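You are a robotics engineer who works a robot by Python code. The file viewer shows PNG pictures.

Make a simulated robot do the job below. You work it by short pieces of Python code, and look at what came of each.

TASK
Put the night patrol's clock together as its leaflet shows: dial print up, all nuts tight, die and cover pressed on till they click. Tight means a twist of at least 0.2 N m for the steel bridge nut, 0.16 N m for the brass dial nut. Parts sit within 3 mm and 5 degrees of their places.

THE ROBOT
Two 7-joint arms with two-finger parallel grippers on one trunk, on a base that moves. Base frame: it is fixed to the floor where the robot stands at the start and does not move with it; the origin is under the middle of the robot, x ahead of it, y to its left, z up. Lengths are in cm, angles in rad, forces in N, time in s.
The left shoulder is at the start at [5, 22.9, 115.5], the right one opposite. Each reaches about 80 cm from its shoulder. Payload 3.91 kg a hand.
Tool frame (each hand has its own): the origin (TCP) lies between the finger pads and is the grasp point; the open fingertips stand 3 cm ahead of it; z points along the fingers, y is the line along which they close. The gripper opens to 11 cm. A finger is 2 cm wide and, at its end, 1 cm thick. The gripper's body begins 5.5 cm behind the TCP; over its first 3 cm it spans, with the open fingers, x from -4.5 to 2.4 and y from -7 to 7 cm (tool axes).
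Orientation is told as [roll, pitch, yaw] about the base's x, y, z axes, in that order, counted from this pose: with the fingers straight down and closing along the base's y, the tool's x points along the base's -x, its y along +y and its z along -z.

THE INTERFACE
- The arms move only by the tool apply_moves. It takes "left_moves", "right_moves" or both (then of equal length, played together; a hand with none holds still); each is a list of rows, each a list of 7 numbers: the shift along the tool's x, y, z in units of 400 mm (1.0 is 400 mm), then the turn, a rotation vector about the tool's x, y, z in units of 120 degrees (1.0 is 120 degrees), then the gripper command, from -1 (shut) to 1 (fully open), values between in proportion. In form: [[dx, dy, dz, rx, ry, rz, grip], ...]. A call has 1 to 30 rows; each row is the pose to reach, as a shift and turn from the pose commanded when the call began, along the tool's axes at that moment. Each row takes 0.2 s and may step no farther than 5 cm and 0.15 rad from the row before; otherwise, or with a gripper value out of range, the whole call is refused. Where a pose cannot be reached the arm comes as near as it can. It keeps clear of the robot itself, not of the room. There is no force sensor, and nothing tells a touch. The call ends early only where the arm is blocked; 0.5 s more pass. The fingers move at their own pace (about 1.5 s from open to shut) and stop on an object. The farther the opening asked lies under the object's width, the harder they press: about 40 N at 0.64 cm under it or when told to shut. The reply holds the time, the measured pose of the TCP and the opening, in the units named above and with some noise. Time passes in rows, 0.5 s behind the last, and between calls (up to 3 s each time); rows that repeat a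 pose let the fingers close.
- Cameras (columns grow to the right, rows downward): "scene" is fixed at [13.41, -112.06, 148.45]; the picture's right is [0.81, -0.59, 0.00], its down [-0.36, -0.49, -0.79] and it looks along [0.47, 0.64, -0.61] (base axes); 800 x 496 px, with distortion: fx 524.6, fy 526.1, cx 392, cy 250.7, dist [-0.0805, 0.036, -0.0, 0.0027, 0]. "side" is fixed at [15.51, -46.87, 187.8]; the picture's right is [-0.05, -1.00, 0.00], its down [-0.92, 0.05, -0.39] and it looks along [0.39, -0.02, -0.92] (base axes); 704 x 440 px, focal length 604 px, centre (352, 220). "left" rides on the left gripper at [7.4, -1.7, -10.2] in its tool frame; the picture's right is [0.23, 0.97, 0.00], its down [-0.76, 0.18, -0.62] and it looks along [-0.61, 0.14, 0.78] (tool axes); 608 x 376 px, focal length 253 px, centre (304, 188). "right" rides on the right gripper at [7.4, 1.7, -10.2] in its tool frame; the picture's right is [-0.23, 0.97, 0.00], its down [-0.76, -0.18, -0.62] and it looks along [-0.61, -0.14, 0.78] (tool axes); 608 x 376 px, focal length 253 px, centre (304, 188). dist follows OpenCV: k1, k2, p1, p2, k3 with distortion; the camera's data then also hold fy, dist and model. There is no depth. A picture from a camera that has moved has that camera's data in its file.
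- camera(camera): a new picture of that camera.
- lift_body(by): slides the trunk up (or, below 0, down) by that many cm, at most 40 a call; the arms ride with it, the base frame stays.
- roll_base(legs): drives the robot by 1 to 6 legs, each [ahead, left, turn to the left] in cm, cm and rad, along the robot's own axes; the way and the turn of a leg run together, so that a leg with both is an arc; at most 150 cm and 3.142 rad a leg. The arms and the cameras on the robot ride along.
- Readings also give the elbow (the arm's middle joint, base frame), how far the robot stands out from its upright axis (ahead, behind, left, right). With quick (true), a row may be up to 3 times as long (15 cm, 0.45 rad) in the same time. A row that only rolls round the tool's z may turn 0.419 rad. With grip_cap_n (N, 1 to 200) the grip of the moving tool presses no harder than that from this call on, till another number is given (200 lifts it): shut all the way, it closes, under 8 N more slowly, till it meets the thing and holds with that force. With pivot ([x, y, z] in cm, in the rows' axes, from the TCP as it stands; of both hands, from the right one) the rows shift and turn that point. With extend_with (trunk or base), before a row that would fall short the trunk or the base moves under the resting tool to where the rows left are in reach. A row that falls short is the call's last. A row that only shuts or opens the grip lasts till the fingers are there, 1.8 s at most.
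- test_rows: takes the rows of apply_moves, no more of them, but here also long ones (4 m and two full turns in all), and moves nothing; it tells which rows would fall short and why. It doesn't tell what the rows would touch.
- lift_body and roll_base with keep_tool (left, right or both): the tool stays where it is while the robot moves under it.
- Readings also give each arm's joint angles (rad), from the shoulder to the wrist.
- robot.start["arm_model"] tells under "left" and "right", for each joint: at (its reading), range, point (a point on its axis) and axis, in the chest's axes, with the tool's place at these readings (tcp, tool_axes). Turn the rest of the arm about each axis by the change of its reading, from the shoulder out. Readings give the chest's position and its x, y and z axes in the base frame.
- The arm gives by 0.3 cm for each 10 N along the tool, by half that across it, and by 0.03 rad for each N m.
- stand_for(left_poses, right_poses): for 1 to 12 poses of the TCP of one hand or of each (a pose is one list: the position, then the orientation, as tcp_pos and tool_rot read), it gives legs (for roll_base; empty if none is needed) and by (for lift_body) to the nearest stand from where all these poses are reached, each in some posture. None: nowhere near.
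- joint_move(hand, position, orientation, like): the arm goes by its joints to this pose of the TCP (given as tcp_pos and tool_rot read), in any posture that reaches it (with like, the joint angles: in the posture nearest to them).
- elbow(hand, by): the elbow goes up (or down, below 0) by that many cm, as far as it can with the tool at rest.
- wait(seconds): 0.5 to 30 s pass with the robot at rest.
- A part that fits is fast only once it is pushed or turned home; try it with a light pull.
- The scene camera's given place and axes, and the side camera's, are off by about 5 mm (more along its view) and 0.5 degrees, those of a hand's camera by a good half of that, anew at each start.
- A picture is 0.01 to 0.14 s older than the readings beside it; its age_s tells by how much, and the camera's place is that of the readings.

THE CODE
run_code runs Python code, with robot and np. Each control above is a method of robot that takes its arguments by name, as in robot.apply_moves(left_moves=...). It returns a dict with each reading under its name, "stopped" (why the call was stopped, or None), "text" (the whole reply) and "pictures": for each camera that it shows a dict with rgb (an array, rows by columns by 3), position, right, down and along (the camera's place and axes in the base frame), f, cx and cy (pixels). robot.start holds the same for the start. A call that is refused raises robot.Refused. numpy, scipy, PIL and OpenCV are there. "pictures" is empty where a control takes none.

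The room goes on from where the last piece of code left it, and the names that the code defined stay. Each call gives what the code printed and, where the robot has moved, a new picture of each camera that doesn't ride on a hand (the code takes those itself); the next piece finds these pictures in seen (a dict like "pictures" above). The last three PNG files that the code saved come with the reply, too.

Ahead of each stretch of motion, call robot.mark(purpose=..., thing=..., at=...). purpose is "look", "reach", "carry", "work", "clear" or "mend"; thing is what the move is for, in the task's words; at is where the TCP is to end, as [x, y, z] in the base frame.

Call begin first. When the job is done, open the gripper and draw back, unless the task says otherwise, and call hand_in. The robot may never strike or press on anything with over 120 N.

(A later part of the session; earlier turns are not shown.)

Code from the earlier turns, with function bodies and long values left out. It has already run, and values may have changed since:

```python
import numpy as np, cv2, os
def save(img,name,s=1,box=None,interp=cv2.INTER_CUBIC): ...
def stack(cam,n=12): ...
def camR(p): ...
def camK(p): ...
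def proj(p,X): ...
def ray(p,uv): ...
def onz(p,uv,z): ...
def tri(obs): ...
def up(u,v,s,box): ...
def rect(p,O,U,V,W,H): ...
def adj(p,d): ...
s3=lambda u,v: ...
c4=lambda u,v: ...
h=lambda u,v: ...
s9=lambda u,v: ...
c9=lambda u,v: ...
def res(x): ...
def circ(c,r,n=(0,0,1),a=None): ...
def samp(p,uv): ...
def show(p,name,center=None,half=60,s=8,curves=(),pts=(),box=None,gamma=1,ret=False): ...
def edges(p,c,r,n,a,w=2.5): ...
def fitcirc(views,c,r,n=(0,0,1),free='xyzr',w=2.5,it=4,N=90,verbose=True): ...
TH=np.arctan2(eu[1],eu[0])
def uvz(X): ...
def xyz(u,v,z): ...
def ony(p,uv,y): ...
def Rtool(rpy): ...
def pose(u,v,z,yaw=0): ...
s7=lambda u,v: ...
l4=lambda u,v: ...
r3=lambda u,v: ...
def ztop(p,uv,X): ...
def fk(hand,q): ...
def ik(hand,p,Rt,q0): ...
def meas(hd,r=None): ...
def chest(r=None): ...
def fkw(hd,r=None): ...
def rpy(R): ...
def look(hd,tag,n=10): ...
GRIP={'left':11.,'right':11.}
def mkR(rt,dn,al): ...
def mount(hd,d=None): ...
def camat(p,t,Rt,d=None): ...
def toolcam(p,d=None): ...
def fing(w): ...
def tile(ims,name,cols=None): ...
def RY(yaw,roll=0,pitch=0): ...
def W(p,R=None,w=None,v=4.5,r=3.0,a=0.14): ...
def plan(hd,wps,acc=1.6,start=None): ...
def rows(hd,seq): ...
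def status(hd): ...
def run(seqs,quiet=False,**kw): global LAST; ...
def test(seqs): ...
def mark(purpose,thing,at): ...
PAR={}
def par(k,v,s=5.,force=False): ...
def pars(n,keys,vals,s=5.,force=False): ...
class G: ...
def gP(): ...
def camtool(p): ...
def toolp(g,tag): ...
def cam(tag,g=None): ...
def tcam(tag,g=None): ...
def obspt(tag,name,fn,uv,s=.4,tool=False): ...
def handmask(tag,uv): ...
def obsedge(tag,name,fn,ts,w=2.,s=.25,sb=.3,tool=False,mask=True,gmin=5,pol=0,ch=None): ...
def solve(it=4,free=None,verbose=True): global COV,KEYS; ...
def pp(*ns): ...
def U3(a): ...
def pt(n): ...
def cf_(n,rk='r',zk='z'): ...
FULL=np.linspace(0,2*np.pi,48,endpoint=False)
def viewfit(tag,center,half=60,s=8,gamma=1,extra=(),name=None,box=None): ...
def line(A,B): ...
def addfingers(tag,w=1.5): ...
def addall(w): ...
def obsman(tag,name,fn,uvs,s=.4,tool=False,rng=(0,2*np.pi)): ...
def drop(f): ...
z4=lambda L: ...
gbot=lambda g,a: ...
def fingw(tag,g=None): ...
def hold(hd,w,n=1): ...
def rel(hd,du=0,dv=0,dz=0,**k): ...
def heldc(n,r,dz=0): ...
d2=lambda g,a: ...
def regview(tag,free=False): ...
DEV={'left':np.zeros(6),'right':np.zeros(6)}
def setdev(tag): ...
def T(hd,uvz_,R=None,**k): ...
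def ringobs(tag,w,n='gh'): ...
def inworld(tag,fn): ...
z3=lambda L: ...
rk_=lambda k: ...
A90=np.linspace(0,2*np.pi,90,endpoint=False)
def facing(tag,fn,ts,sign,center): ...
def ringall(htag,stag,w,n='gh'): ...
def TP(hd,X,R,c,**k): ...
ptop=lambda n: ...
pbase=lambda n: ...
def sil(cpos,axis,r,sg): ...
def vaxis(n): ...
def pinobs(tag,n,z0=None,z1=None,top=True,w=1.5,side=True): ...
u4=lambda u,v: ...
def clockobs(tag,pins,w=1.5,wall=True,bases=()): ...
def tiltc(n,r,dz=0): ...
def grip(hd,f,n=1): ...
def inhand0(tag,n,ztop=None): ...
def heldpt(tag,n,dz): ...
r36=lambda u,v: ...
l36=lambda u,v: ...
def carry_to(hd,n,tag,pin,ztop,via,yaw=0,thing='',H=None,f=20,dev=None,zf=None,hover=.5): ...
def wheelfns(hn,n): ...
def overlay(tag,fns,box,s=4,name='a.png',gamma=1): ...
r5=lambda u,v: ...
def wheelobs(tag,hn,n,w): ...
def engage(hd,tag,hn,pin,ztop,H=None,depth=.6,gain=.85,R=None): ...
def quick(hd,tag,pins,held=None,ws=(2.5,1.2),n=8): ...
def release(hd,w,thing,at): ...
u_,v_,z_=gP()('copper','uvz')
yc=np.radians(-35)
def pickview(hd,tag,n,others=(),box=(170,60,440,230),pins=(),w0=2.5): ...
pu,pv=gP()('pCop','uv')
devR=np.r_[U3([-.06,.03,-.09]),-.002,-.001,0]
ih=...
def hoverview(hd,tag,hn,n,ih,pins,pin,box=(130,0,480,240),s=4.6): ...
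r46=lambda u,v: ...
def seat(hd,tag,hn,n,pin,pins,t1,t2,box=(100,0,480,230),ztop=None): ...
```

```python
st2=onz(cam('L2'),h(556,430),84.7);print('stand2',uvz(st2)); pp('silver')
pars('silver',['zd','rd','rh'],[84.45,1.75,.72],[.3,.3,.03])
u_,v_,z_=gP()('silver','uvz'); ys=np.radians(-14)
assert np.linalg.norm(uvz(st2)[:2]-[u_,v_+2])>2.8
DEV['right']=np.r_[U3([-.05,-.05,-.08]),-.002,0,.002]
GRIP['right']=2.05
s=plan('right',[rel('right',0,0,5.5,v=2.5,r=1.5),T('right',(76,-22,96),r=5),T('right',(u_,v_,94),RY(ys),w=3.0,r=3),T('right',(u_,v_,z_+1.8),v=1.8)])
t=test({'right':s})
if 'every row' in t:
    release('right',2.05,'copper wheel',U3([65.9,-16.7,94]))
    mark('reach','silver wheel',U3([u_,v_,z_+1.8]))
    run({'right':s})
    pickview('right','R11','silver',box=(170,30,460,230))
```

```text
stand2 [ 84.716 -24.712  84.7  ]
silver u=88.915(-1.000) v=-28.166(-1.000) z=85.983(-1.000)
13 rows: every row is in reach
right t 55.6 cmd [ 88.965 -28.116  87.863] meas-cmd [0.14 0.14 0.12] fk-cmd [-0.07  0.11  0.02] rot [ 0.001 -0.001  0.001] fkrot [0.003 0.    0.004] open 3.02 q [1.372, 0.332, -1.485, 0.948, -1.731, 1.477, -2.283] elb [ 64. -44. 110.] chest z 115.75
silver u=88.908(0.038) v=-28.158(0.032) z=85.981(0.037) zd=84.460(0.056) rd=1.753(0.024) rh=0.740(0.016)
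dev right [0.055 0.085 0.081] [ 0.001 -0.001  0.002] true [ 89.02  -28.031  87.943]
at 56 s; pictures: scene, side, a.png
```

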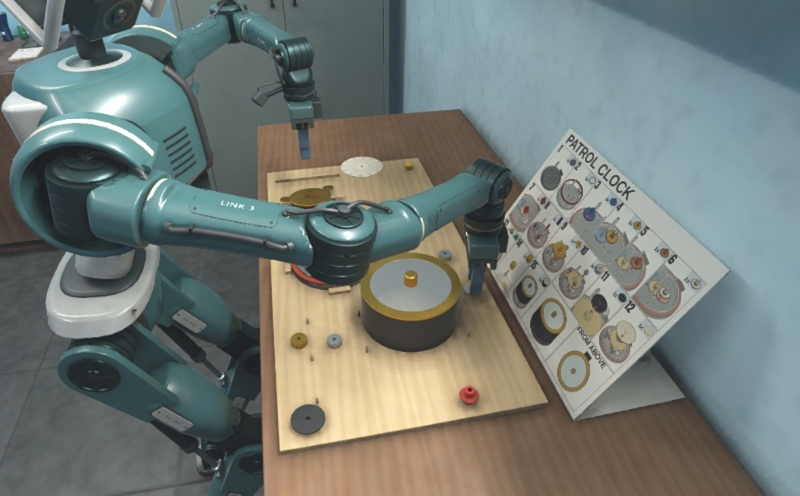

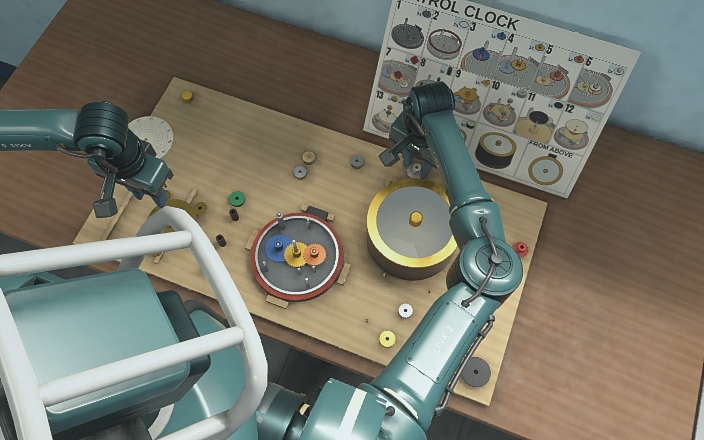

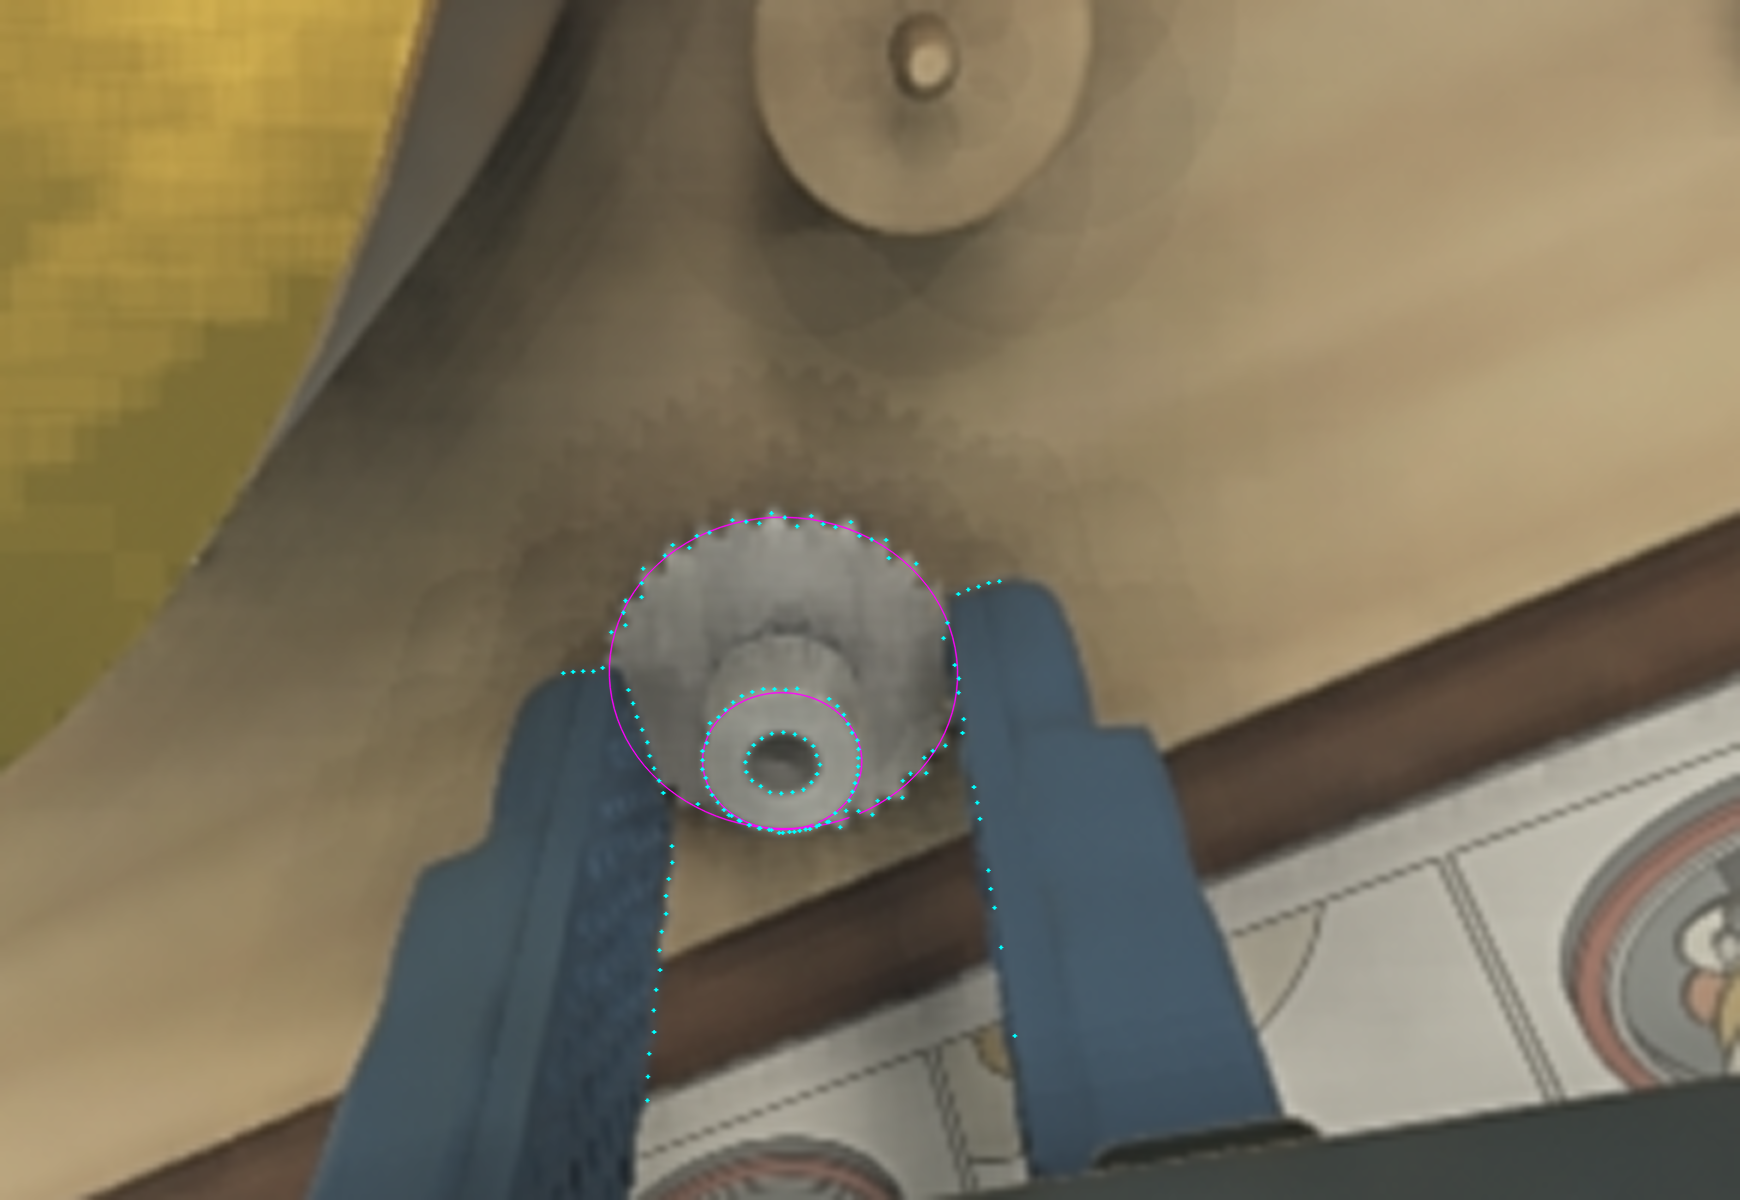

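```python
pu,pv=gP()('pSil','uv')
ih=carry_to('right','silver','R11','pSil',PAR['pin.zw'],[(88.9,-28.1,92.6,ys,dict(v=3,r=2.5)),(pu+.1,pv-.1,92.2,ys,dict(r=2.5))],yaw=ys,thing='silver wheel',dev=np.r_[U3([-.04,.03,-.08]),-.002,-.001,0])
hoverview('right','R12','hs','silver',ih,('pRed','stL','stF','arbor','stB'),'pSil')
```

```text
inhand [ 0.075  0.     1.962 -0.001  0.   ]
right t 56.5 cmd [ 88.965 -28.116  87.863] meas-cmd [0.13 0.13 0.11] fk-cmd [-0.02  0.11  0.03] rot [-0.    -0.003  0.001] fkrot [ 0.001 -0.002  0.004] open 1.36 q [1.372, 0.332, -1.485, 0.948, -1.733, 1.475, -2.283] elb [ 64. -44. 110.] chest z 115.75
right t 59.7 cmd [ 63.279 -17.769  92.193] meas-cmd [-0.16 -0.13 -0.  ] fk-cmd [-0.21 -0.    0.01] rot [-0.    -0.004 -0.001] fkrot [ 0.001 -0.004  0.001] open 1.35 q [1.36, 0.473, -1.515, 2.082, -1.756, 1.623, -1.299] elb [ 62. -48. 110.] chest z 115.75
hs x=0.064(0.030) y=-0.012(0.010) z=1.949(0.044) a=-0.006(0.010) b=-0.000(0.005)
pSil u=63.165(0.013) v=-17.723(0.012)
dev right [-0.121 -0.048 -0.03 ] [ 0.    -0.003  0.001] true [ 63.158 -17.817  92.163]
bottom [ 63.113 -17.803  87.411]
at 60 s; pictures: scene, side, a.png
```

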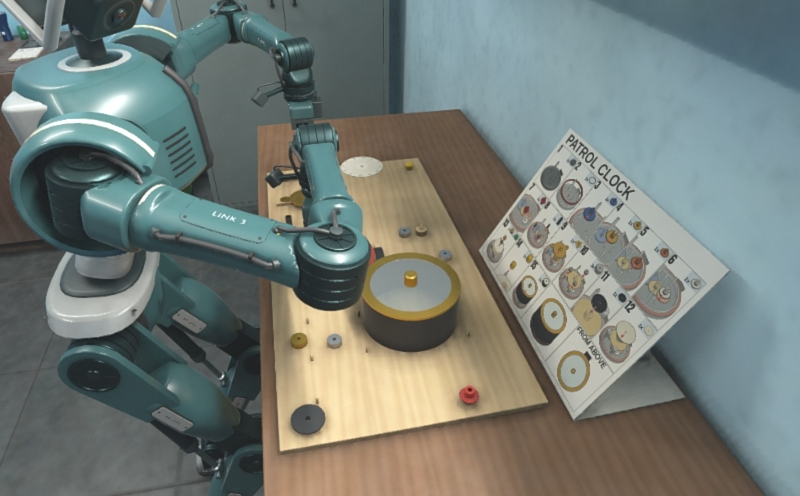

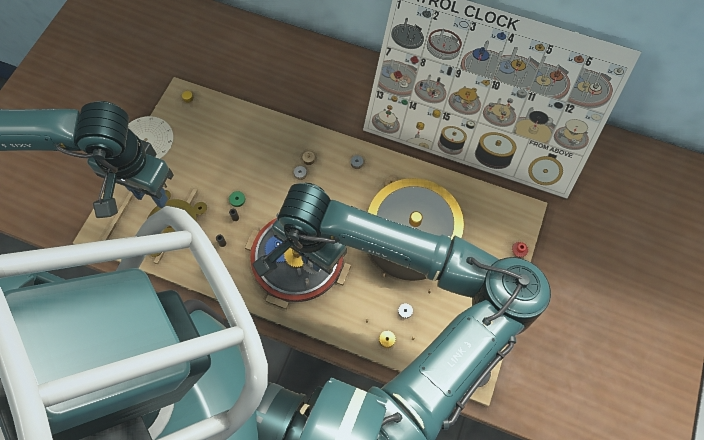

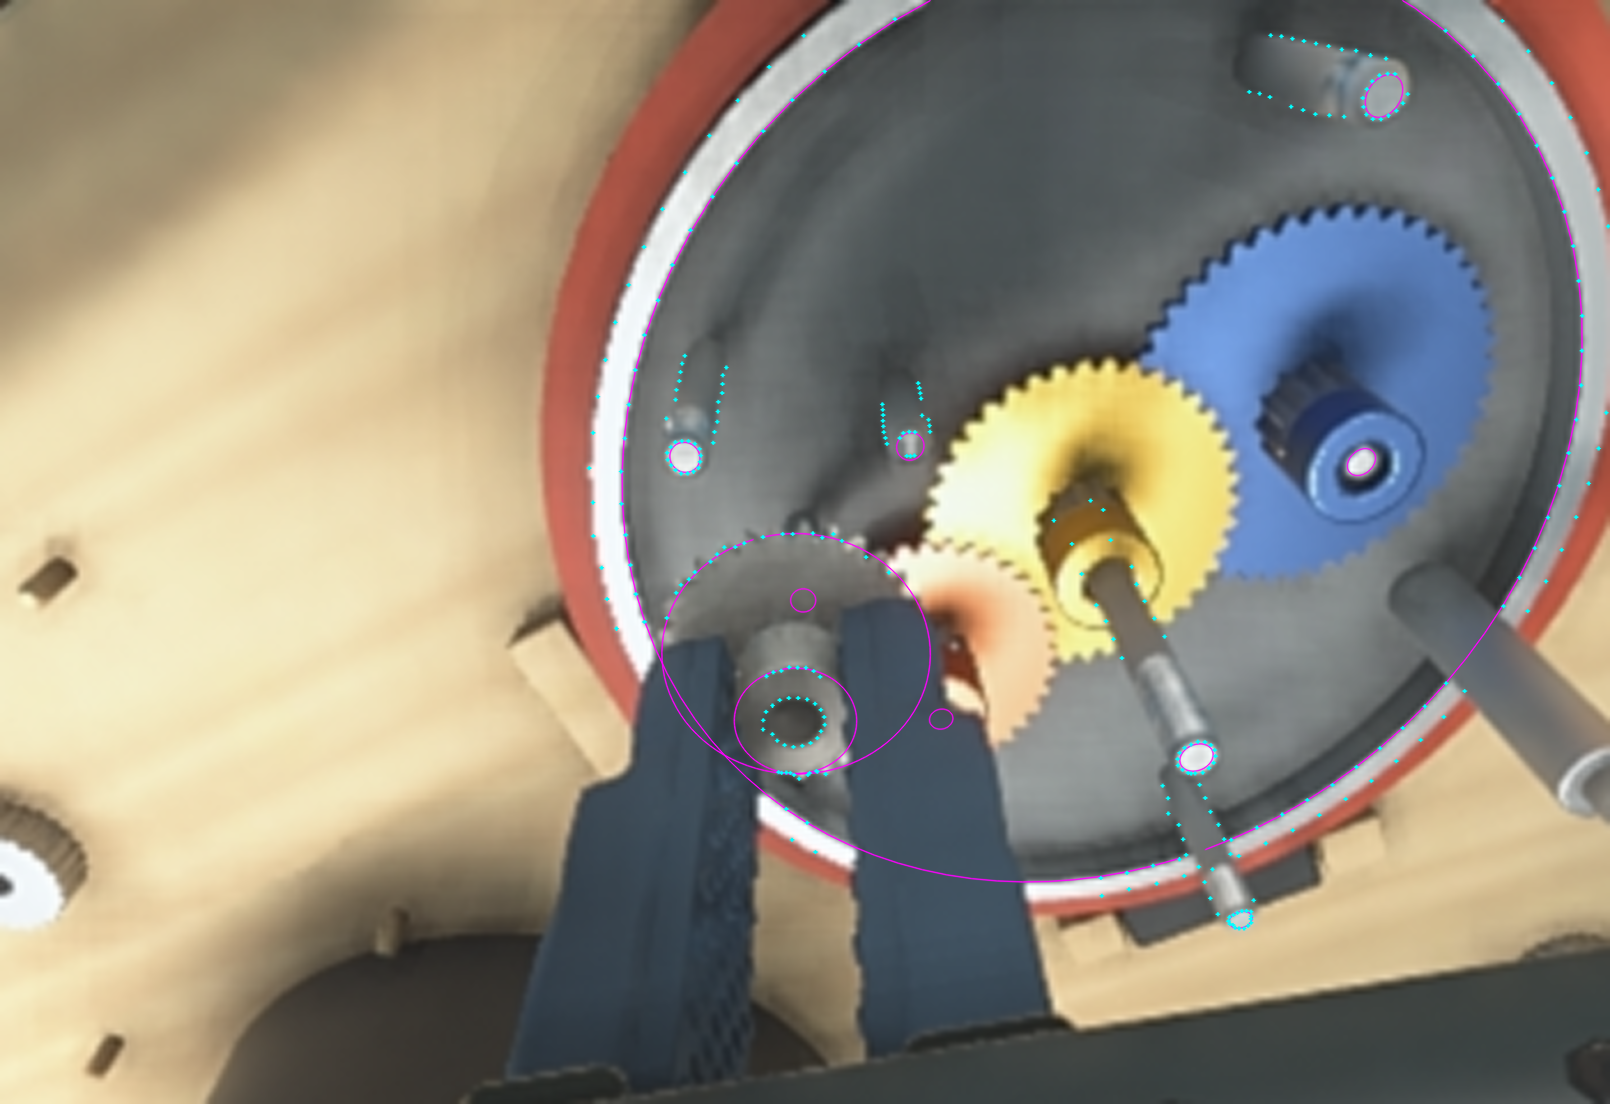

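```python
seat('right','R12','hs','silver','pSil',('pRed','stL','stF','stB'),'R13','R14',box=(130,0,510,230))
```

```text
corr [0.044 0.069]
right t 60.6 cmd [ 63.323 -17.701  91.026] meas-cmd [-0.13 -0.11  0.06] fk-cmd [-0.19 -0.07 -0.01] rot [ 0.001 -0.001  0.002] fkrot [ 0.001 -0.002  0.001] open 1.35 q [1.34, 0.473, -1.534, 2.072, -1.784, 1.606, -1.306] elb [ 62. -48. 109.] chest z 115.75
dev right [-0.089 -0.078 -0.018] [ 0.001 -0.002  0.002] true [ 63.235 -17.779  91.008]
hs2 x=0.064(0.047) y=-0.016(0.013) z=1.990(0.080) a=0.011(0.011) b=-0.000(0.009)
bottom [ 63.137 -17.761  86.215]
right t 61.8 cmd [ 63.337 -17.682  88.871] meas-cmd [-0.16  0.04  0.03] fk-cmd [-0.2   0.04  0.13] rot [ 0.003 -0.001  0.001] fkrot [ 0.001 -0.003  0.003] open 1.35 q [1.307, 0.469, -1.567, 2.054, -1.833, 1.574, -1.316] elb [ 62. -48. 108.] chest z 115.75
dev right [-0.044 -0.031  0.029] [ 0.001 -0.002  0.002] true [ 63.293 -17.713  88.9  ]
hs3 x=0.077(0.045) y=-0.007(0.013) z=1.945(0.076) a=0.004(0.012) b=-0.004(0.009)
bottom [ 63.2   -17.695  84.152]
at 62 s; pictures: scene, side, a.png
```

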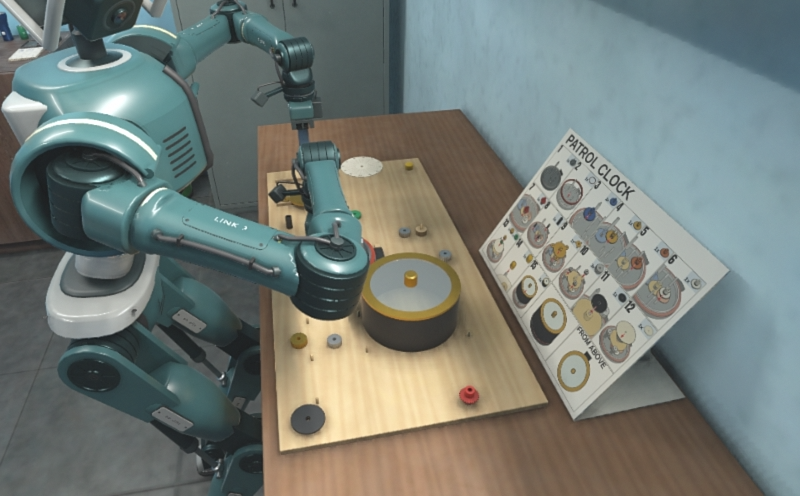

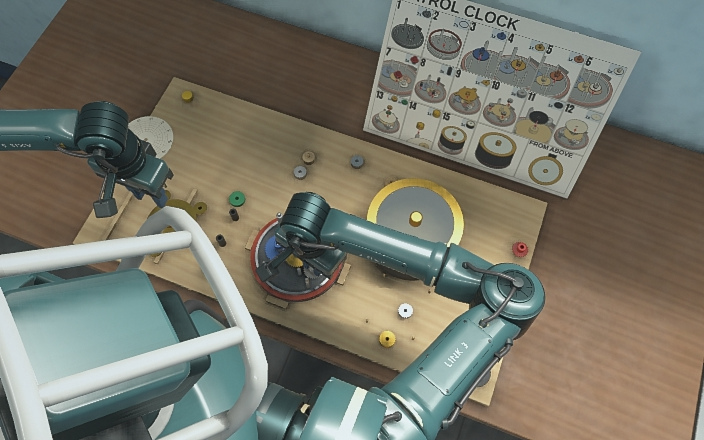

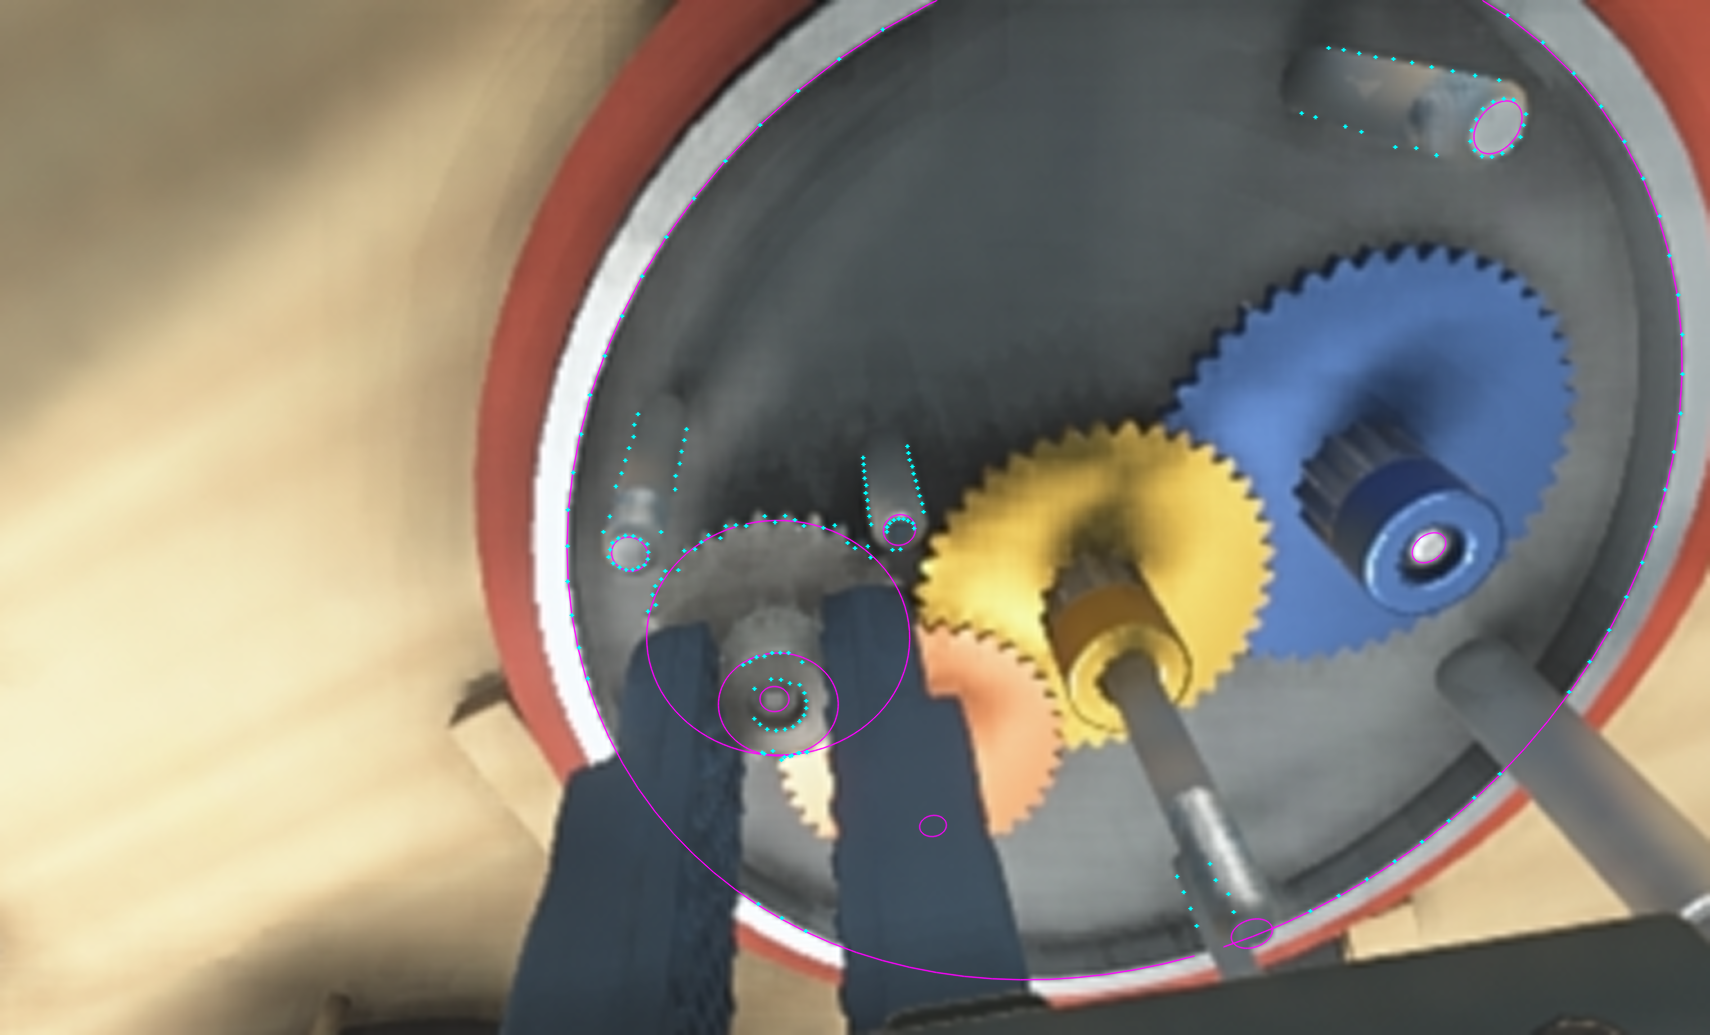

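```python
drop(lambda k:k[0] in('R13','R14') and 'stB' in k[1])
u_,v_,z_=gP()('red','uvz'); yr=np.radians(-93)
DEV['right']=np.r_[U3([0,-.05,-.03]),0,-.001,0]
release('right',1.95,'silver wheel',U3([63.2,-17.7,96]))
mark('reach','red wheel',U3([u_,v_,z_+2.03]))
run({'right':plan('right',[rel('right',0,0,7.8,v=3,r=2.5),T('right',(u_-1,v_+1,96.5),RY(yr),w=3.0,r=4),T('right',(u_,v_,91),r=1),T('right',(u_,v_,z_+2.03),v=1.5)])})
pickview('right','R15','red',box=(170,30,460,230))
```

```text
right t 66.3 cmd [ 80.53  -50.95   88.033] meas-cmd [-0.15 -0.1   0.06] fk-cmd [-0.13 -0.    0.05] rot [0.003 0.001 0.004] fkrot [0.004 0.    0.004] open 3.05 q [1.264, 0.988, -1.391, 1.377, -1.717, 1.464, -1.14] elb [ 52. -61. 111.] chest z 115.94
red u=80.497(0.022) v=-51.005(0.026) z=85.985(0.034) zd=84.739(0.044) rd=1.479(0.016) rh=0.725(0.013)
dev right [-0.074 -0.033  0.039] [0.003 0.    0.003] true [ 80.456 -50.982  88.072]
at 66 s; pictures: scene, side, a.png
```

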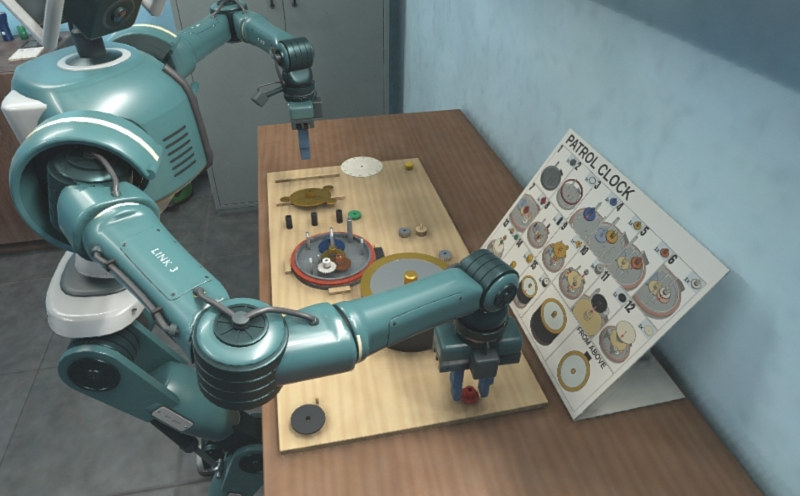

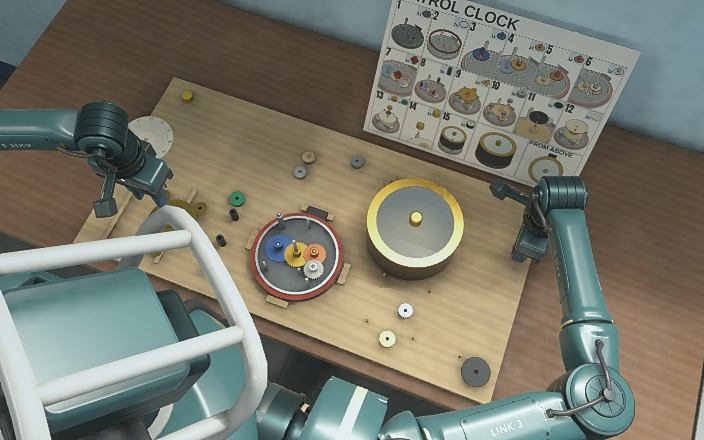

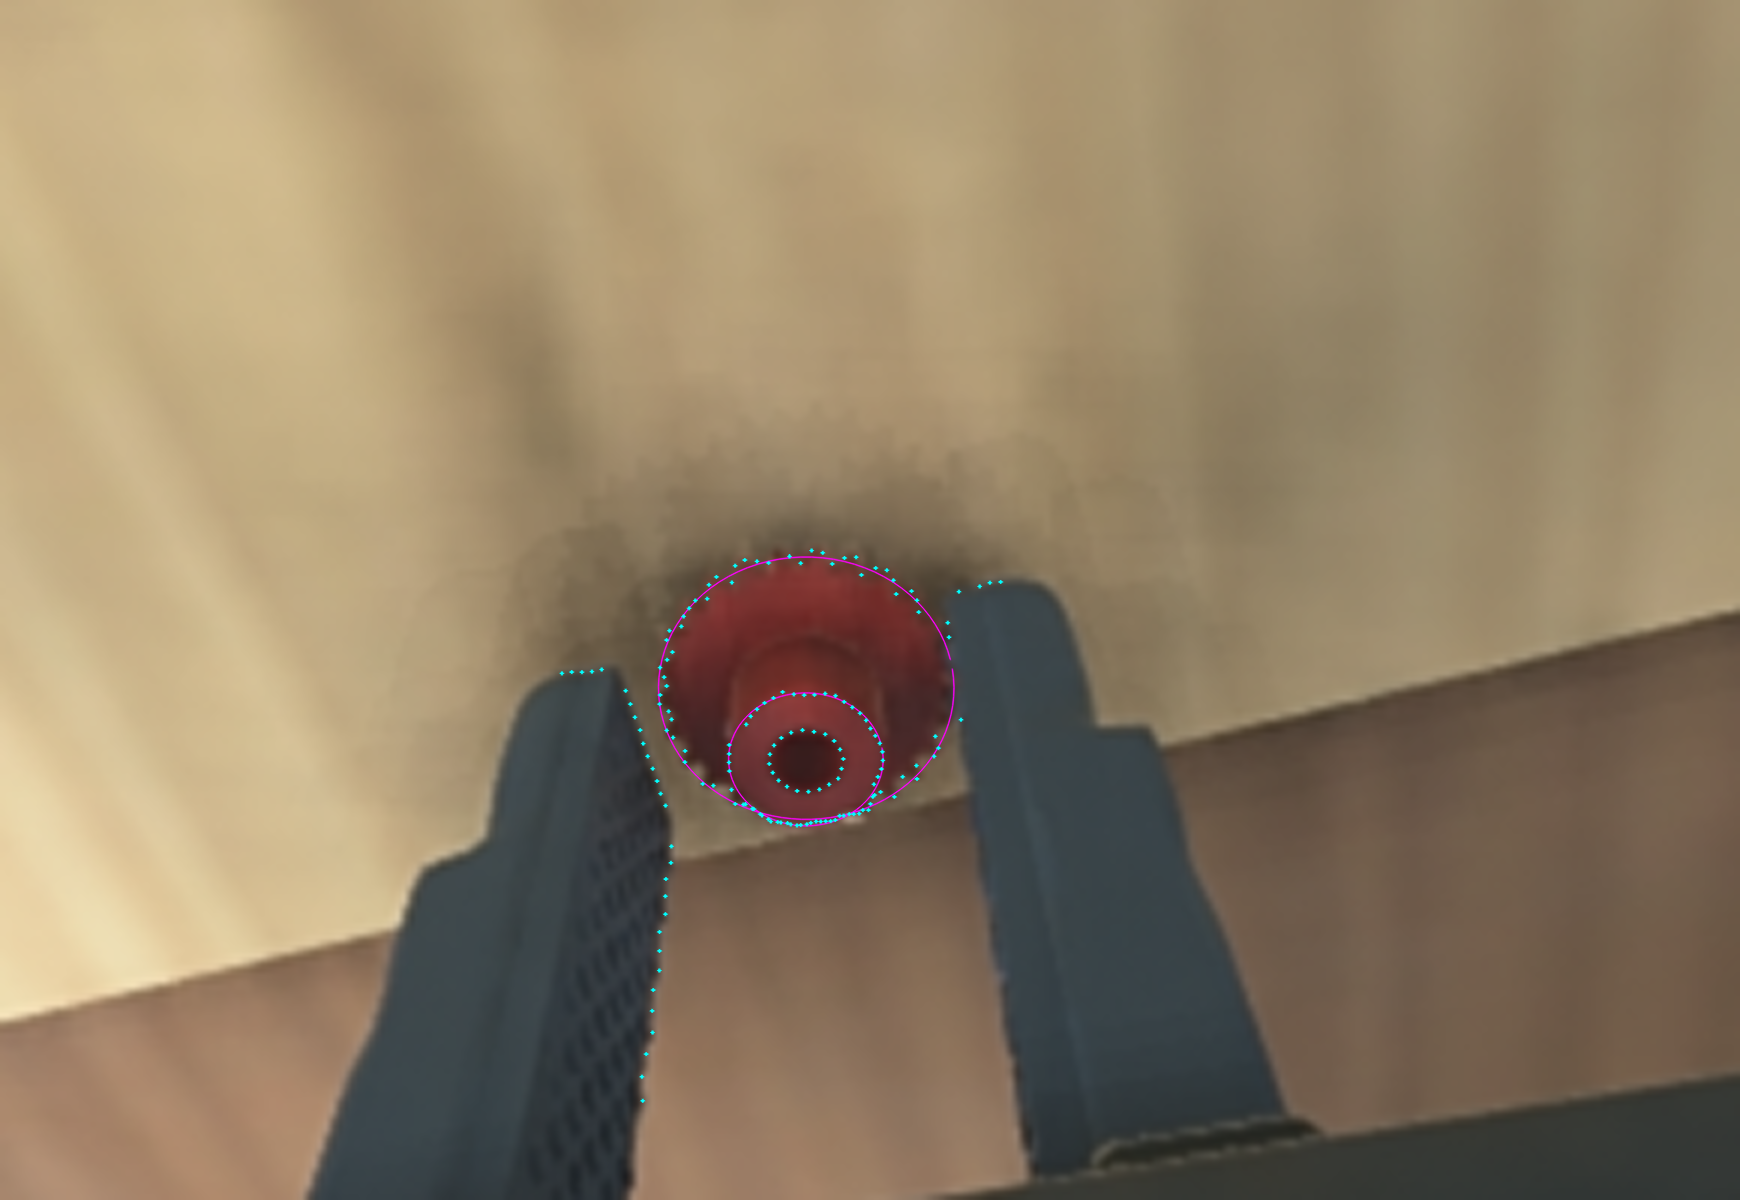

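```python
pu,pv=gP()('pRed','uv')
ih=carry_to('right','red','R15','pRed',PAR['pin.zw'],[(80.4,-50.9,92.8,yr,dict(v=3,r=3)),(pu,pv-.1,92.4,yr,dict(r=2))],yaw=yr,thing='red wheel',dev=np.r_[U3([-.08,.05,-.06]),-.001,-.001,0])
hoverview('right','R16','hr','red',ih,('stL','stF','arbor','stB'),'pRed',box=(130,0,560,240),s=4)
```

```text
inhand [-0.025  0.     2.087 -0.002  0.   ]
right t 67.7 cmd [ 80.53  -50.95   88.033] meas-cmd [-0.2  -0.09  0.05] fk-cmd [-0.16 -0.08  0.06] rot [0.002 0.001 0.004] fkrot [0.001 0.    0.002] open 1.42 q [1.264, 0.99, -1.391, 1.379, -1.719, 1.464, -1.138] elb [ 52. -61. 111.] chest z 115.93
right t 71.5 cmd [ 61.925 -15.491  92.302] meas-cmd [-0.23 -0.12 -0.2 ] fk-cmd [-0.09 -0.14 -0.07] rot [0.002 0.001 0.002] fkrot [0.001 0.001 0.004] open 1.42 q [1.311, 0.391, -1.487, 2.073, -1.787, 1.67, 0.14] elb [ 63. -45. 108.] chest z 116.07
hr x=-0.033(0.029) y=-0.005(0.010) z=2.081(0.044) a=-0.012(0.011) b=0.001(0.005)
pRed u=61.838(0.011) v=-15.466(0.010)
dev right [-0.043 -0.01  -0.13 ] [0.001 0.001 0.002] true [ 61.882 -15.501  92.173]
bottom [ 61.863 -15.562  87.284]
at 72 s; pictures: scene, side, a.png
```

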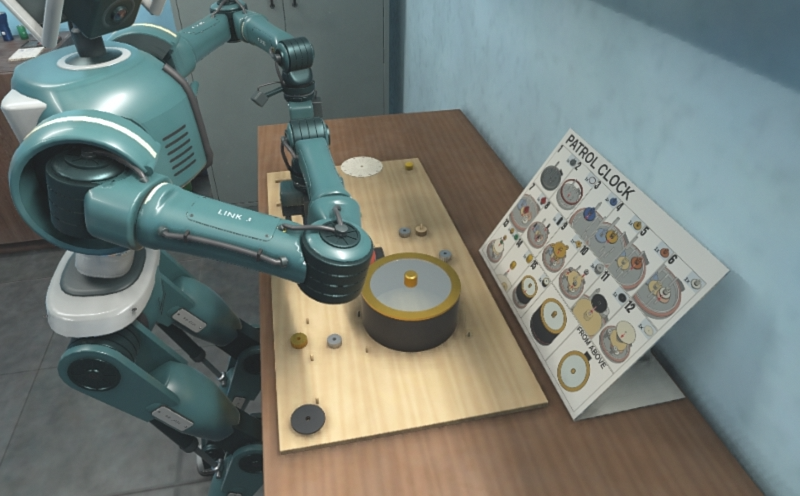

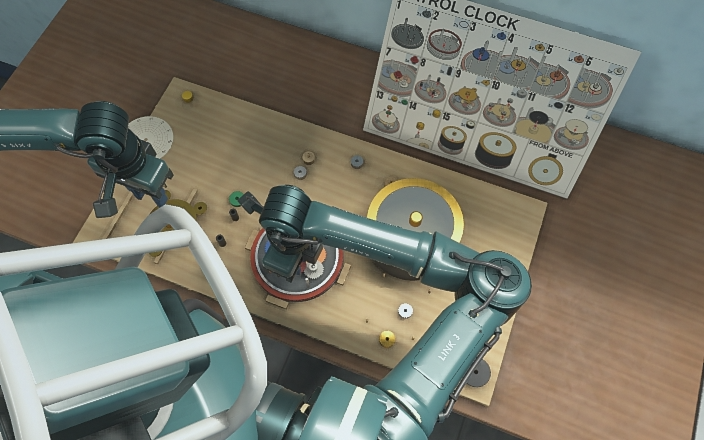

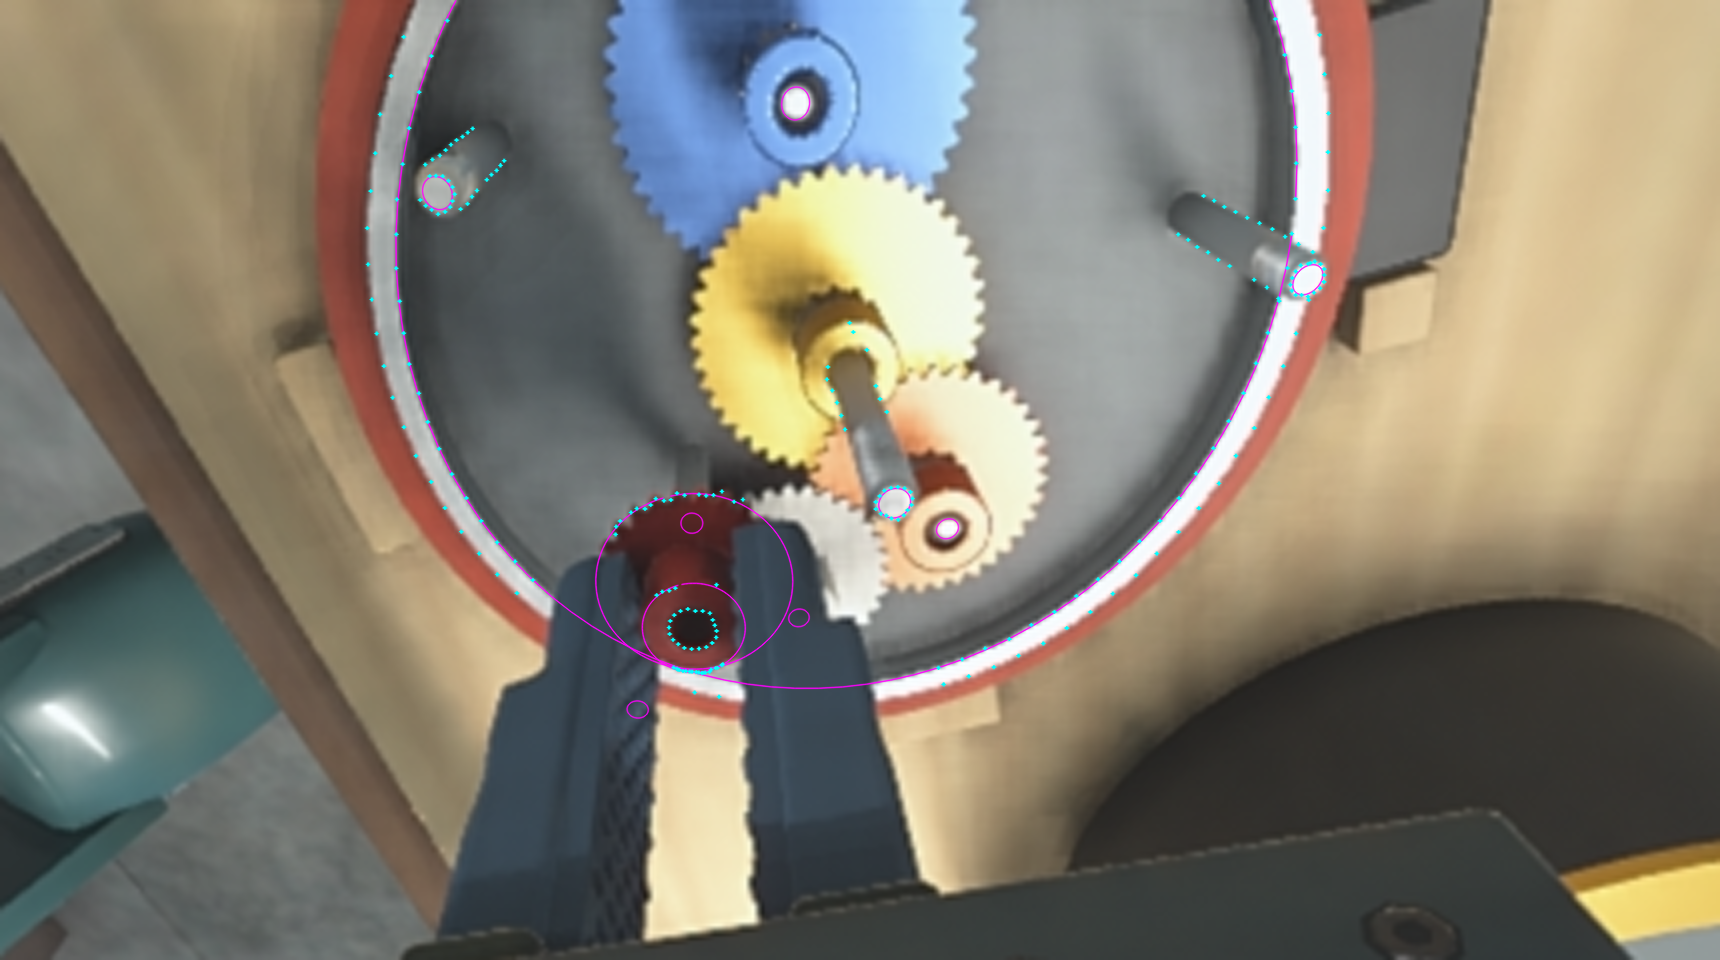

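```python
seat('right','R16','hr','red','pRed',('stL','stB','arbor'),'R17','R18',box=(170,0,550,230))
```

```text
corr [-0.022  0.081]
right t 72.5 cmd [ 61.903 -15.409  91.274] meas-cmd [-0.05  0.01  0.04] fk-cmd [-0.   -0.16  0.11] rot [0.002 0.003 0.004] fkrot [0.002 0.003 0.003] open 1.42 q [1.297, 0.391, -1.501, 2.063, -1.806, 1.656, 0.133] elb [ 62. -45. 108.] chest z 116.07
dev right [-0.006 -0.025  0.014] [0.002 0.003 0.003] true [ 61.897 -15.435  91.289]
hr2 x=-0.021(0.048) y=-0.008(0.013) z=2.055(0.081) a=-0.022(0.013) b=0.001(0.009)
bottom [ 61.864 -15.514  86.428]
right t 73.7 cmd [ 61.89  -15.386  88.982] meas-cmd [ 0.01 -0.05  0.17] fk-cmd [-0.02 -0.11  0.2 ] rot [0.    0.008 0.005] fkrot [0.002 0.006 0.005] open 1.42 q [1.262, 0.389, -1.539, 2.042, -1.857, 1.623, 0.119] elb [ 62. -45. 107.] chest z 116.07
dev right [ 0.021 -0.036  0.125] [0.001 0.006 0.005] true [ 61.912 -15.421  89.107]
hr3 x=-0.010(0.047) y=-0.007(0.013) z=2.046(0.080) a=-0.019(0.012) b=-0.001(0.010)
bottom [ 61.863 -15.492  84.255]
at 74 s; pictures: scene, side, a.png
```

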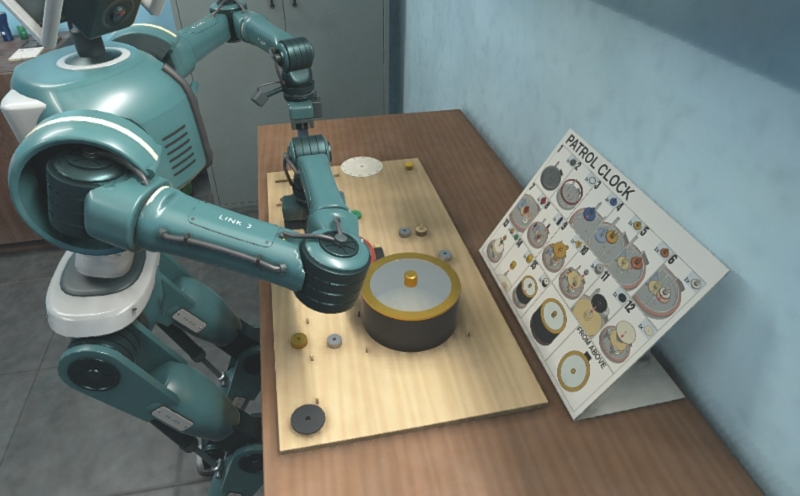

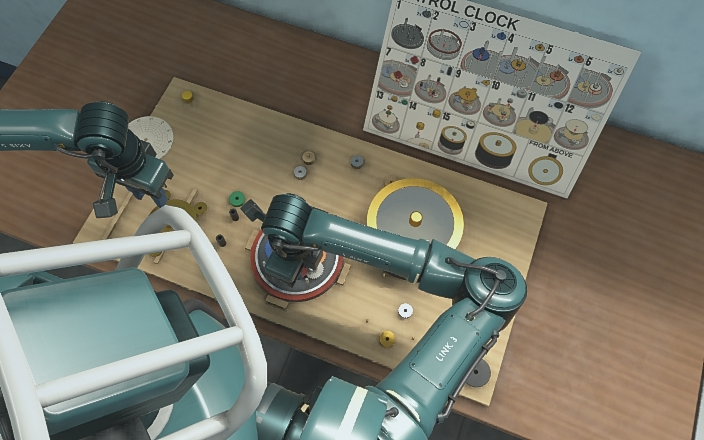

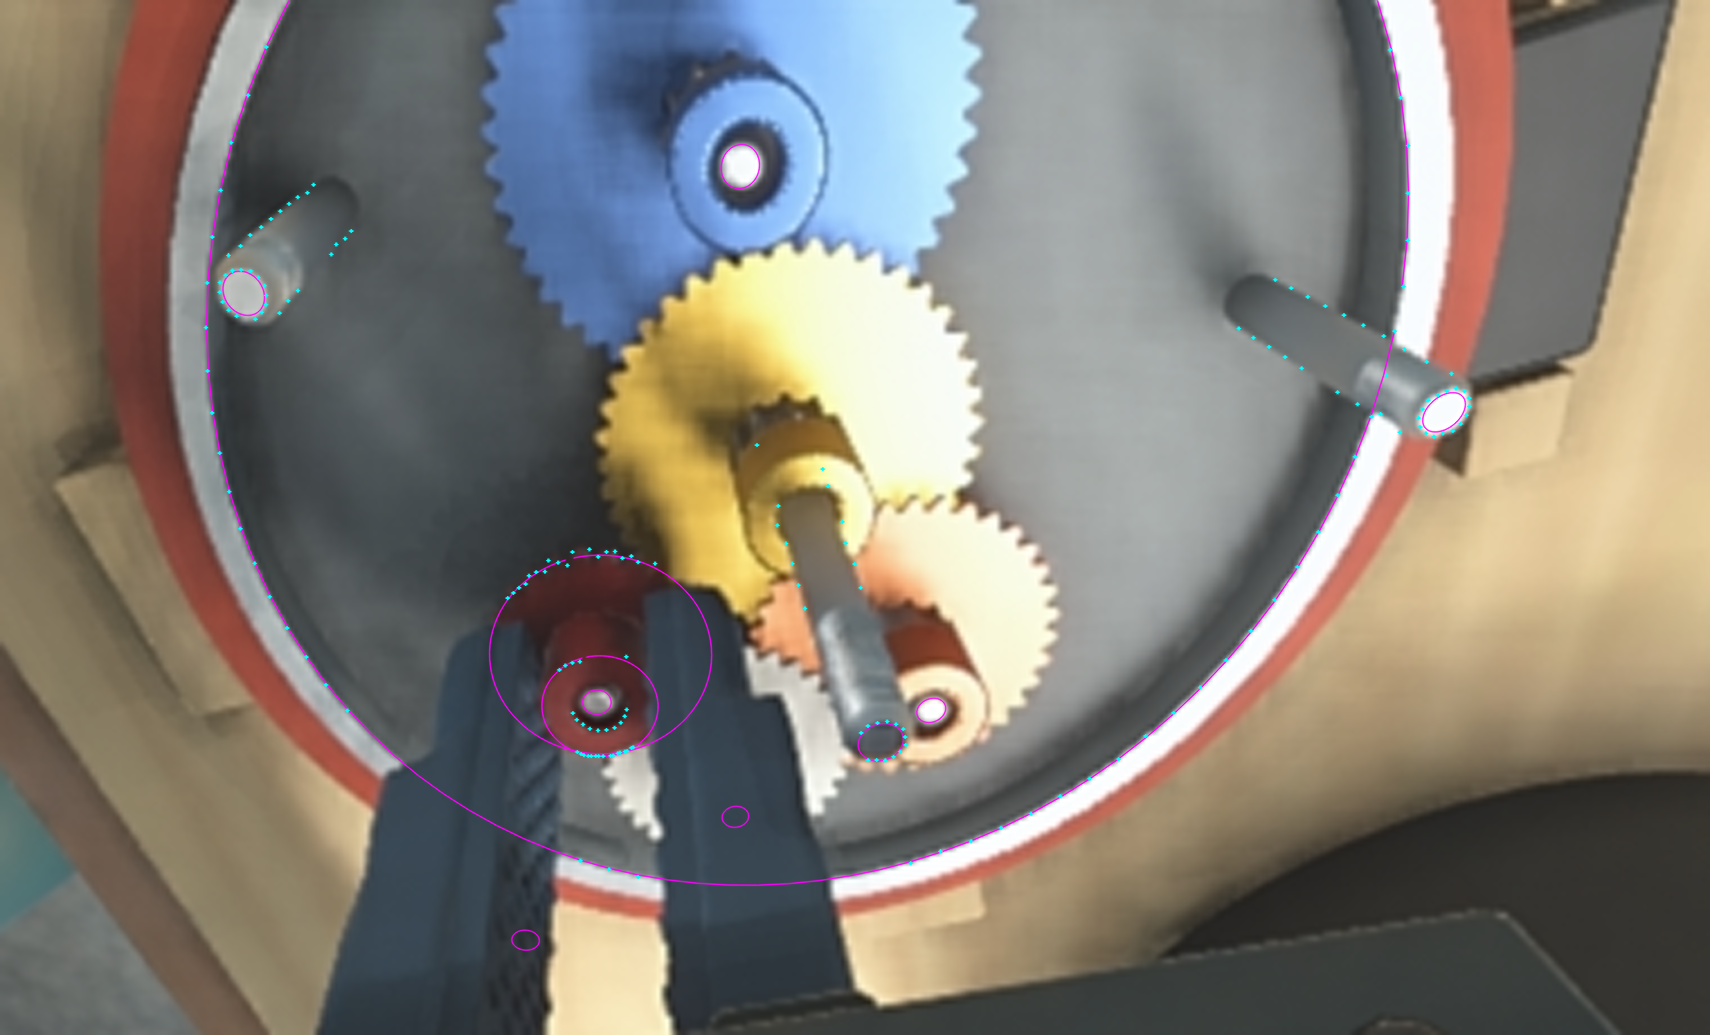

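```python
pars('sp',['ro','ri'],[.6,.35],.1)
spo=lambda n,rk:(lambda g,a:circ(U3(g(n,'uvz')),g('sp.'+rk),(0,0,1),a+TH))
A24=np.linspace(0,2*np.pi,24,endpoint=False)
def spobs(tag,n,w,side=True):
    obsedge(tag,n+'o',spo(n,'ro'),A24,w,s=.35);obsedge(tag,n+'i',spo(n,'ri'),A24,w*.8,s=.35,sb=.6,mask=False)
    if side:
        for sg in(-1,1): obsedge(tag,n+'s%d'%sg,sil(cam(tag)['position'],vaxis(n),lambda g:g('sp.ro'),sg),np.linspace(83.5,85.7,10),w,s=.3,gmin=4)
for w in(1.5,1.):
    for tag,n in(('L9','sp2'),('L9','sp3'),('L16','sp2'),('L16','sp3'),('L13','sp3')): spobs(tag,n,w)
    solve(1,verbose=False)
pp('sp','sp1','sp2','sp3','stL','stF','stB','pin','snut3','bnut')
u_,v_,z_=gP()('sp1','uvz'); y30=np.radians(30)
release('right',1.9,'red wheel',U3([63,-40,98]))
DEV['left']=np.r_[U3([.04,-.05,.02]),.002,0,0]
sr=plan('right',[rel('right',0,0,6.5,v=3,r=1.5),T('right',(63,-39,98),RY(0),w=4.)])
sl=plan('left',[T('left',(u_,v_,94),RY(y30),w=2.6,r=3,v=2.2),T('left',(u_,v_,z_+1.7),v=1.5)])
sl=hold('left',3.0,3)+sl
print(len(sl),len(sr))
mark('reach','spacer',U3([u_,v_,z_+1.7]))
run({'left':sl,'right':sr})
def sppick(tag,n):
    look('left',tag);regview(tag)
    for w in(3.5,2,1.2): spobs(tag,n,w);solve(2,free=['v'+tag+'.',n+'.'],verbose=False)
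    pp(n);setdev(tag);g=gP()
    viewfit(tag,None,s=6,box=(150,30,440,230),extra=[spo(n,'ro')(g,A90),circ(U3([*g(n,'uv'),PAR['bz']]),PAR['sp.ro'])],name='a.png')
sppick('L17','sp1')
look('right','R19');regview('R19');show(cam('R19'),'b.png',box=(120,0,608,260),s=3.2,pts=[pt(n)(gP()) for n in('snut3','bnut','black')]);
```

```text
sp ro=0.670(0.006) ri=0.356(0.018)
sp1 u=56.719(0.034) v=0.310(0.067) z=86.025(0.102)
sp2 u=62.228(0.013) v=0.288(0.014) z=86.090(0.031)
sp3 u=67.745(0.016) v=0.287(0.014) z=86.053(0.030)
stL u=60.270(0.009) v=-9.717(0.008)
stF u=60.190(0.010) v=-17.824(0.010)
stB u=70.592(0.013) v=-13.703(0.010)
pin za=91.542(0.026) zp=90.540(0.042) zw=86.864(0.027) zs=88.378(0.026) r=0.296(0.001) rt=0.187(0.003) rp=0.540(0.012)
snut3 u=62.334(0.031) v=-35.382(0.036) z=84.284(0.055)
bnut u=56.526(0.047) v=-34.109(0.042) z=84.303(0.085)
14 16
left t 78.2 cmd [56.679  0.36  87.705] meas-cmd [0.14 0.04 0.08] fk-cmd [ 0.15 -0.07 -0.03] rot [ 0.001 -0.001 -0.001] fkrot [ 0.003 -0.002 -0.001] open 2.61 q [1.487, 0.735, -1.869, 2.381, -1.876, 1.377, -0.934] elb [ 58.  30. 113.] chest z 115.69
right t 78.2 cmd [ 62.979 -38.964  97.875] meas-cmd [-0.05 -0.15  0.03] fk-cmd [-0.02 -0.11 -0.02] rot [ 0.003 -0.004 -0.004] fkrot [ 0.002 -0.006 -0.002] open 3.98 q [1.386, 1.23, -1.321, 2.29, -1.574, 1.658, -2.082] elb [ 46. -64. 114.] chest z 115.69
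sp1 u=56.727(0.029) v=0.337(0.045) z=86.052(0.074)
dev left [ 0.121 -0.029  0.006] [ 0.002 -0.001 -0.   ] true [56.8    0.331 87.712]
at 78 s; pictures: scene, side, a.png, b.png
```

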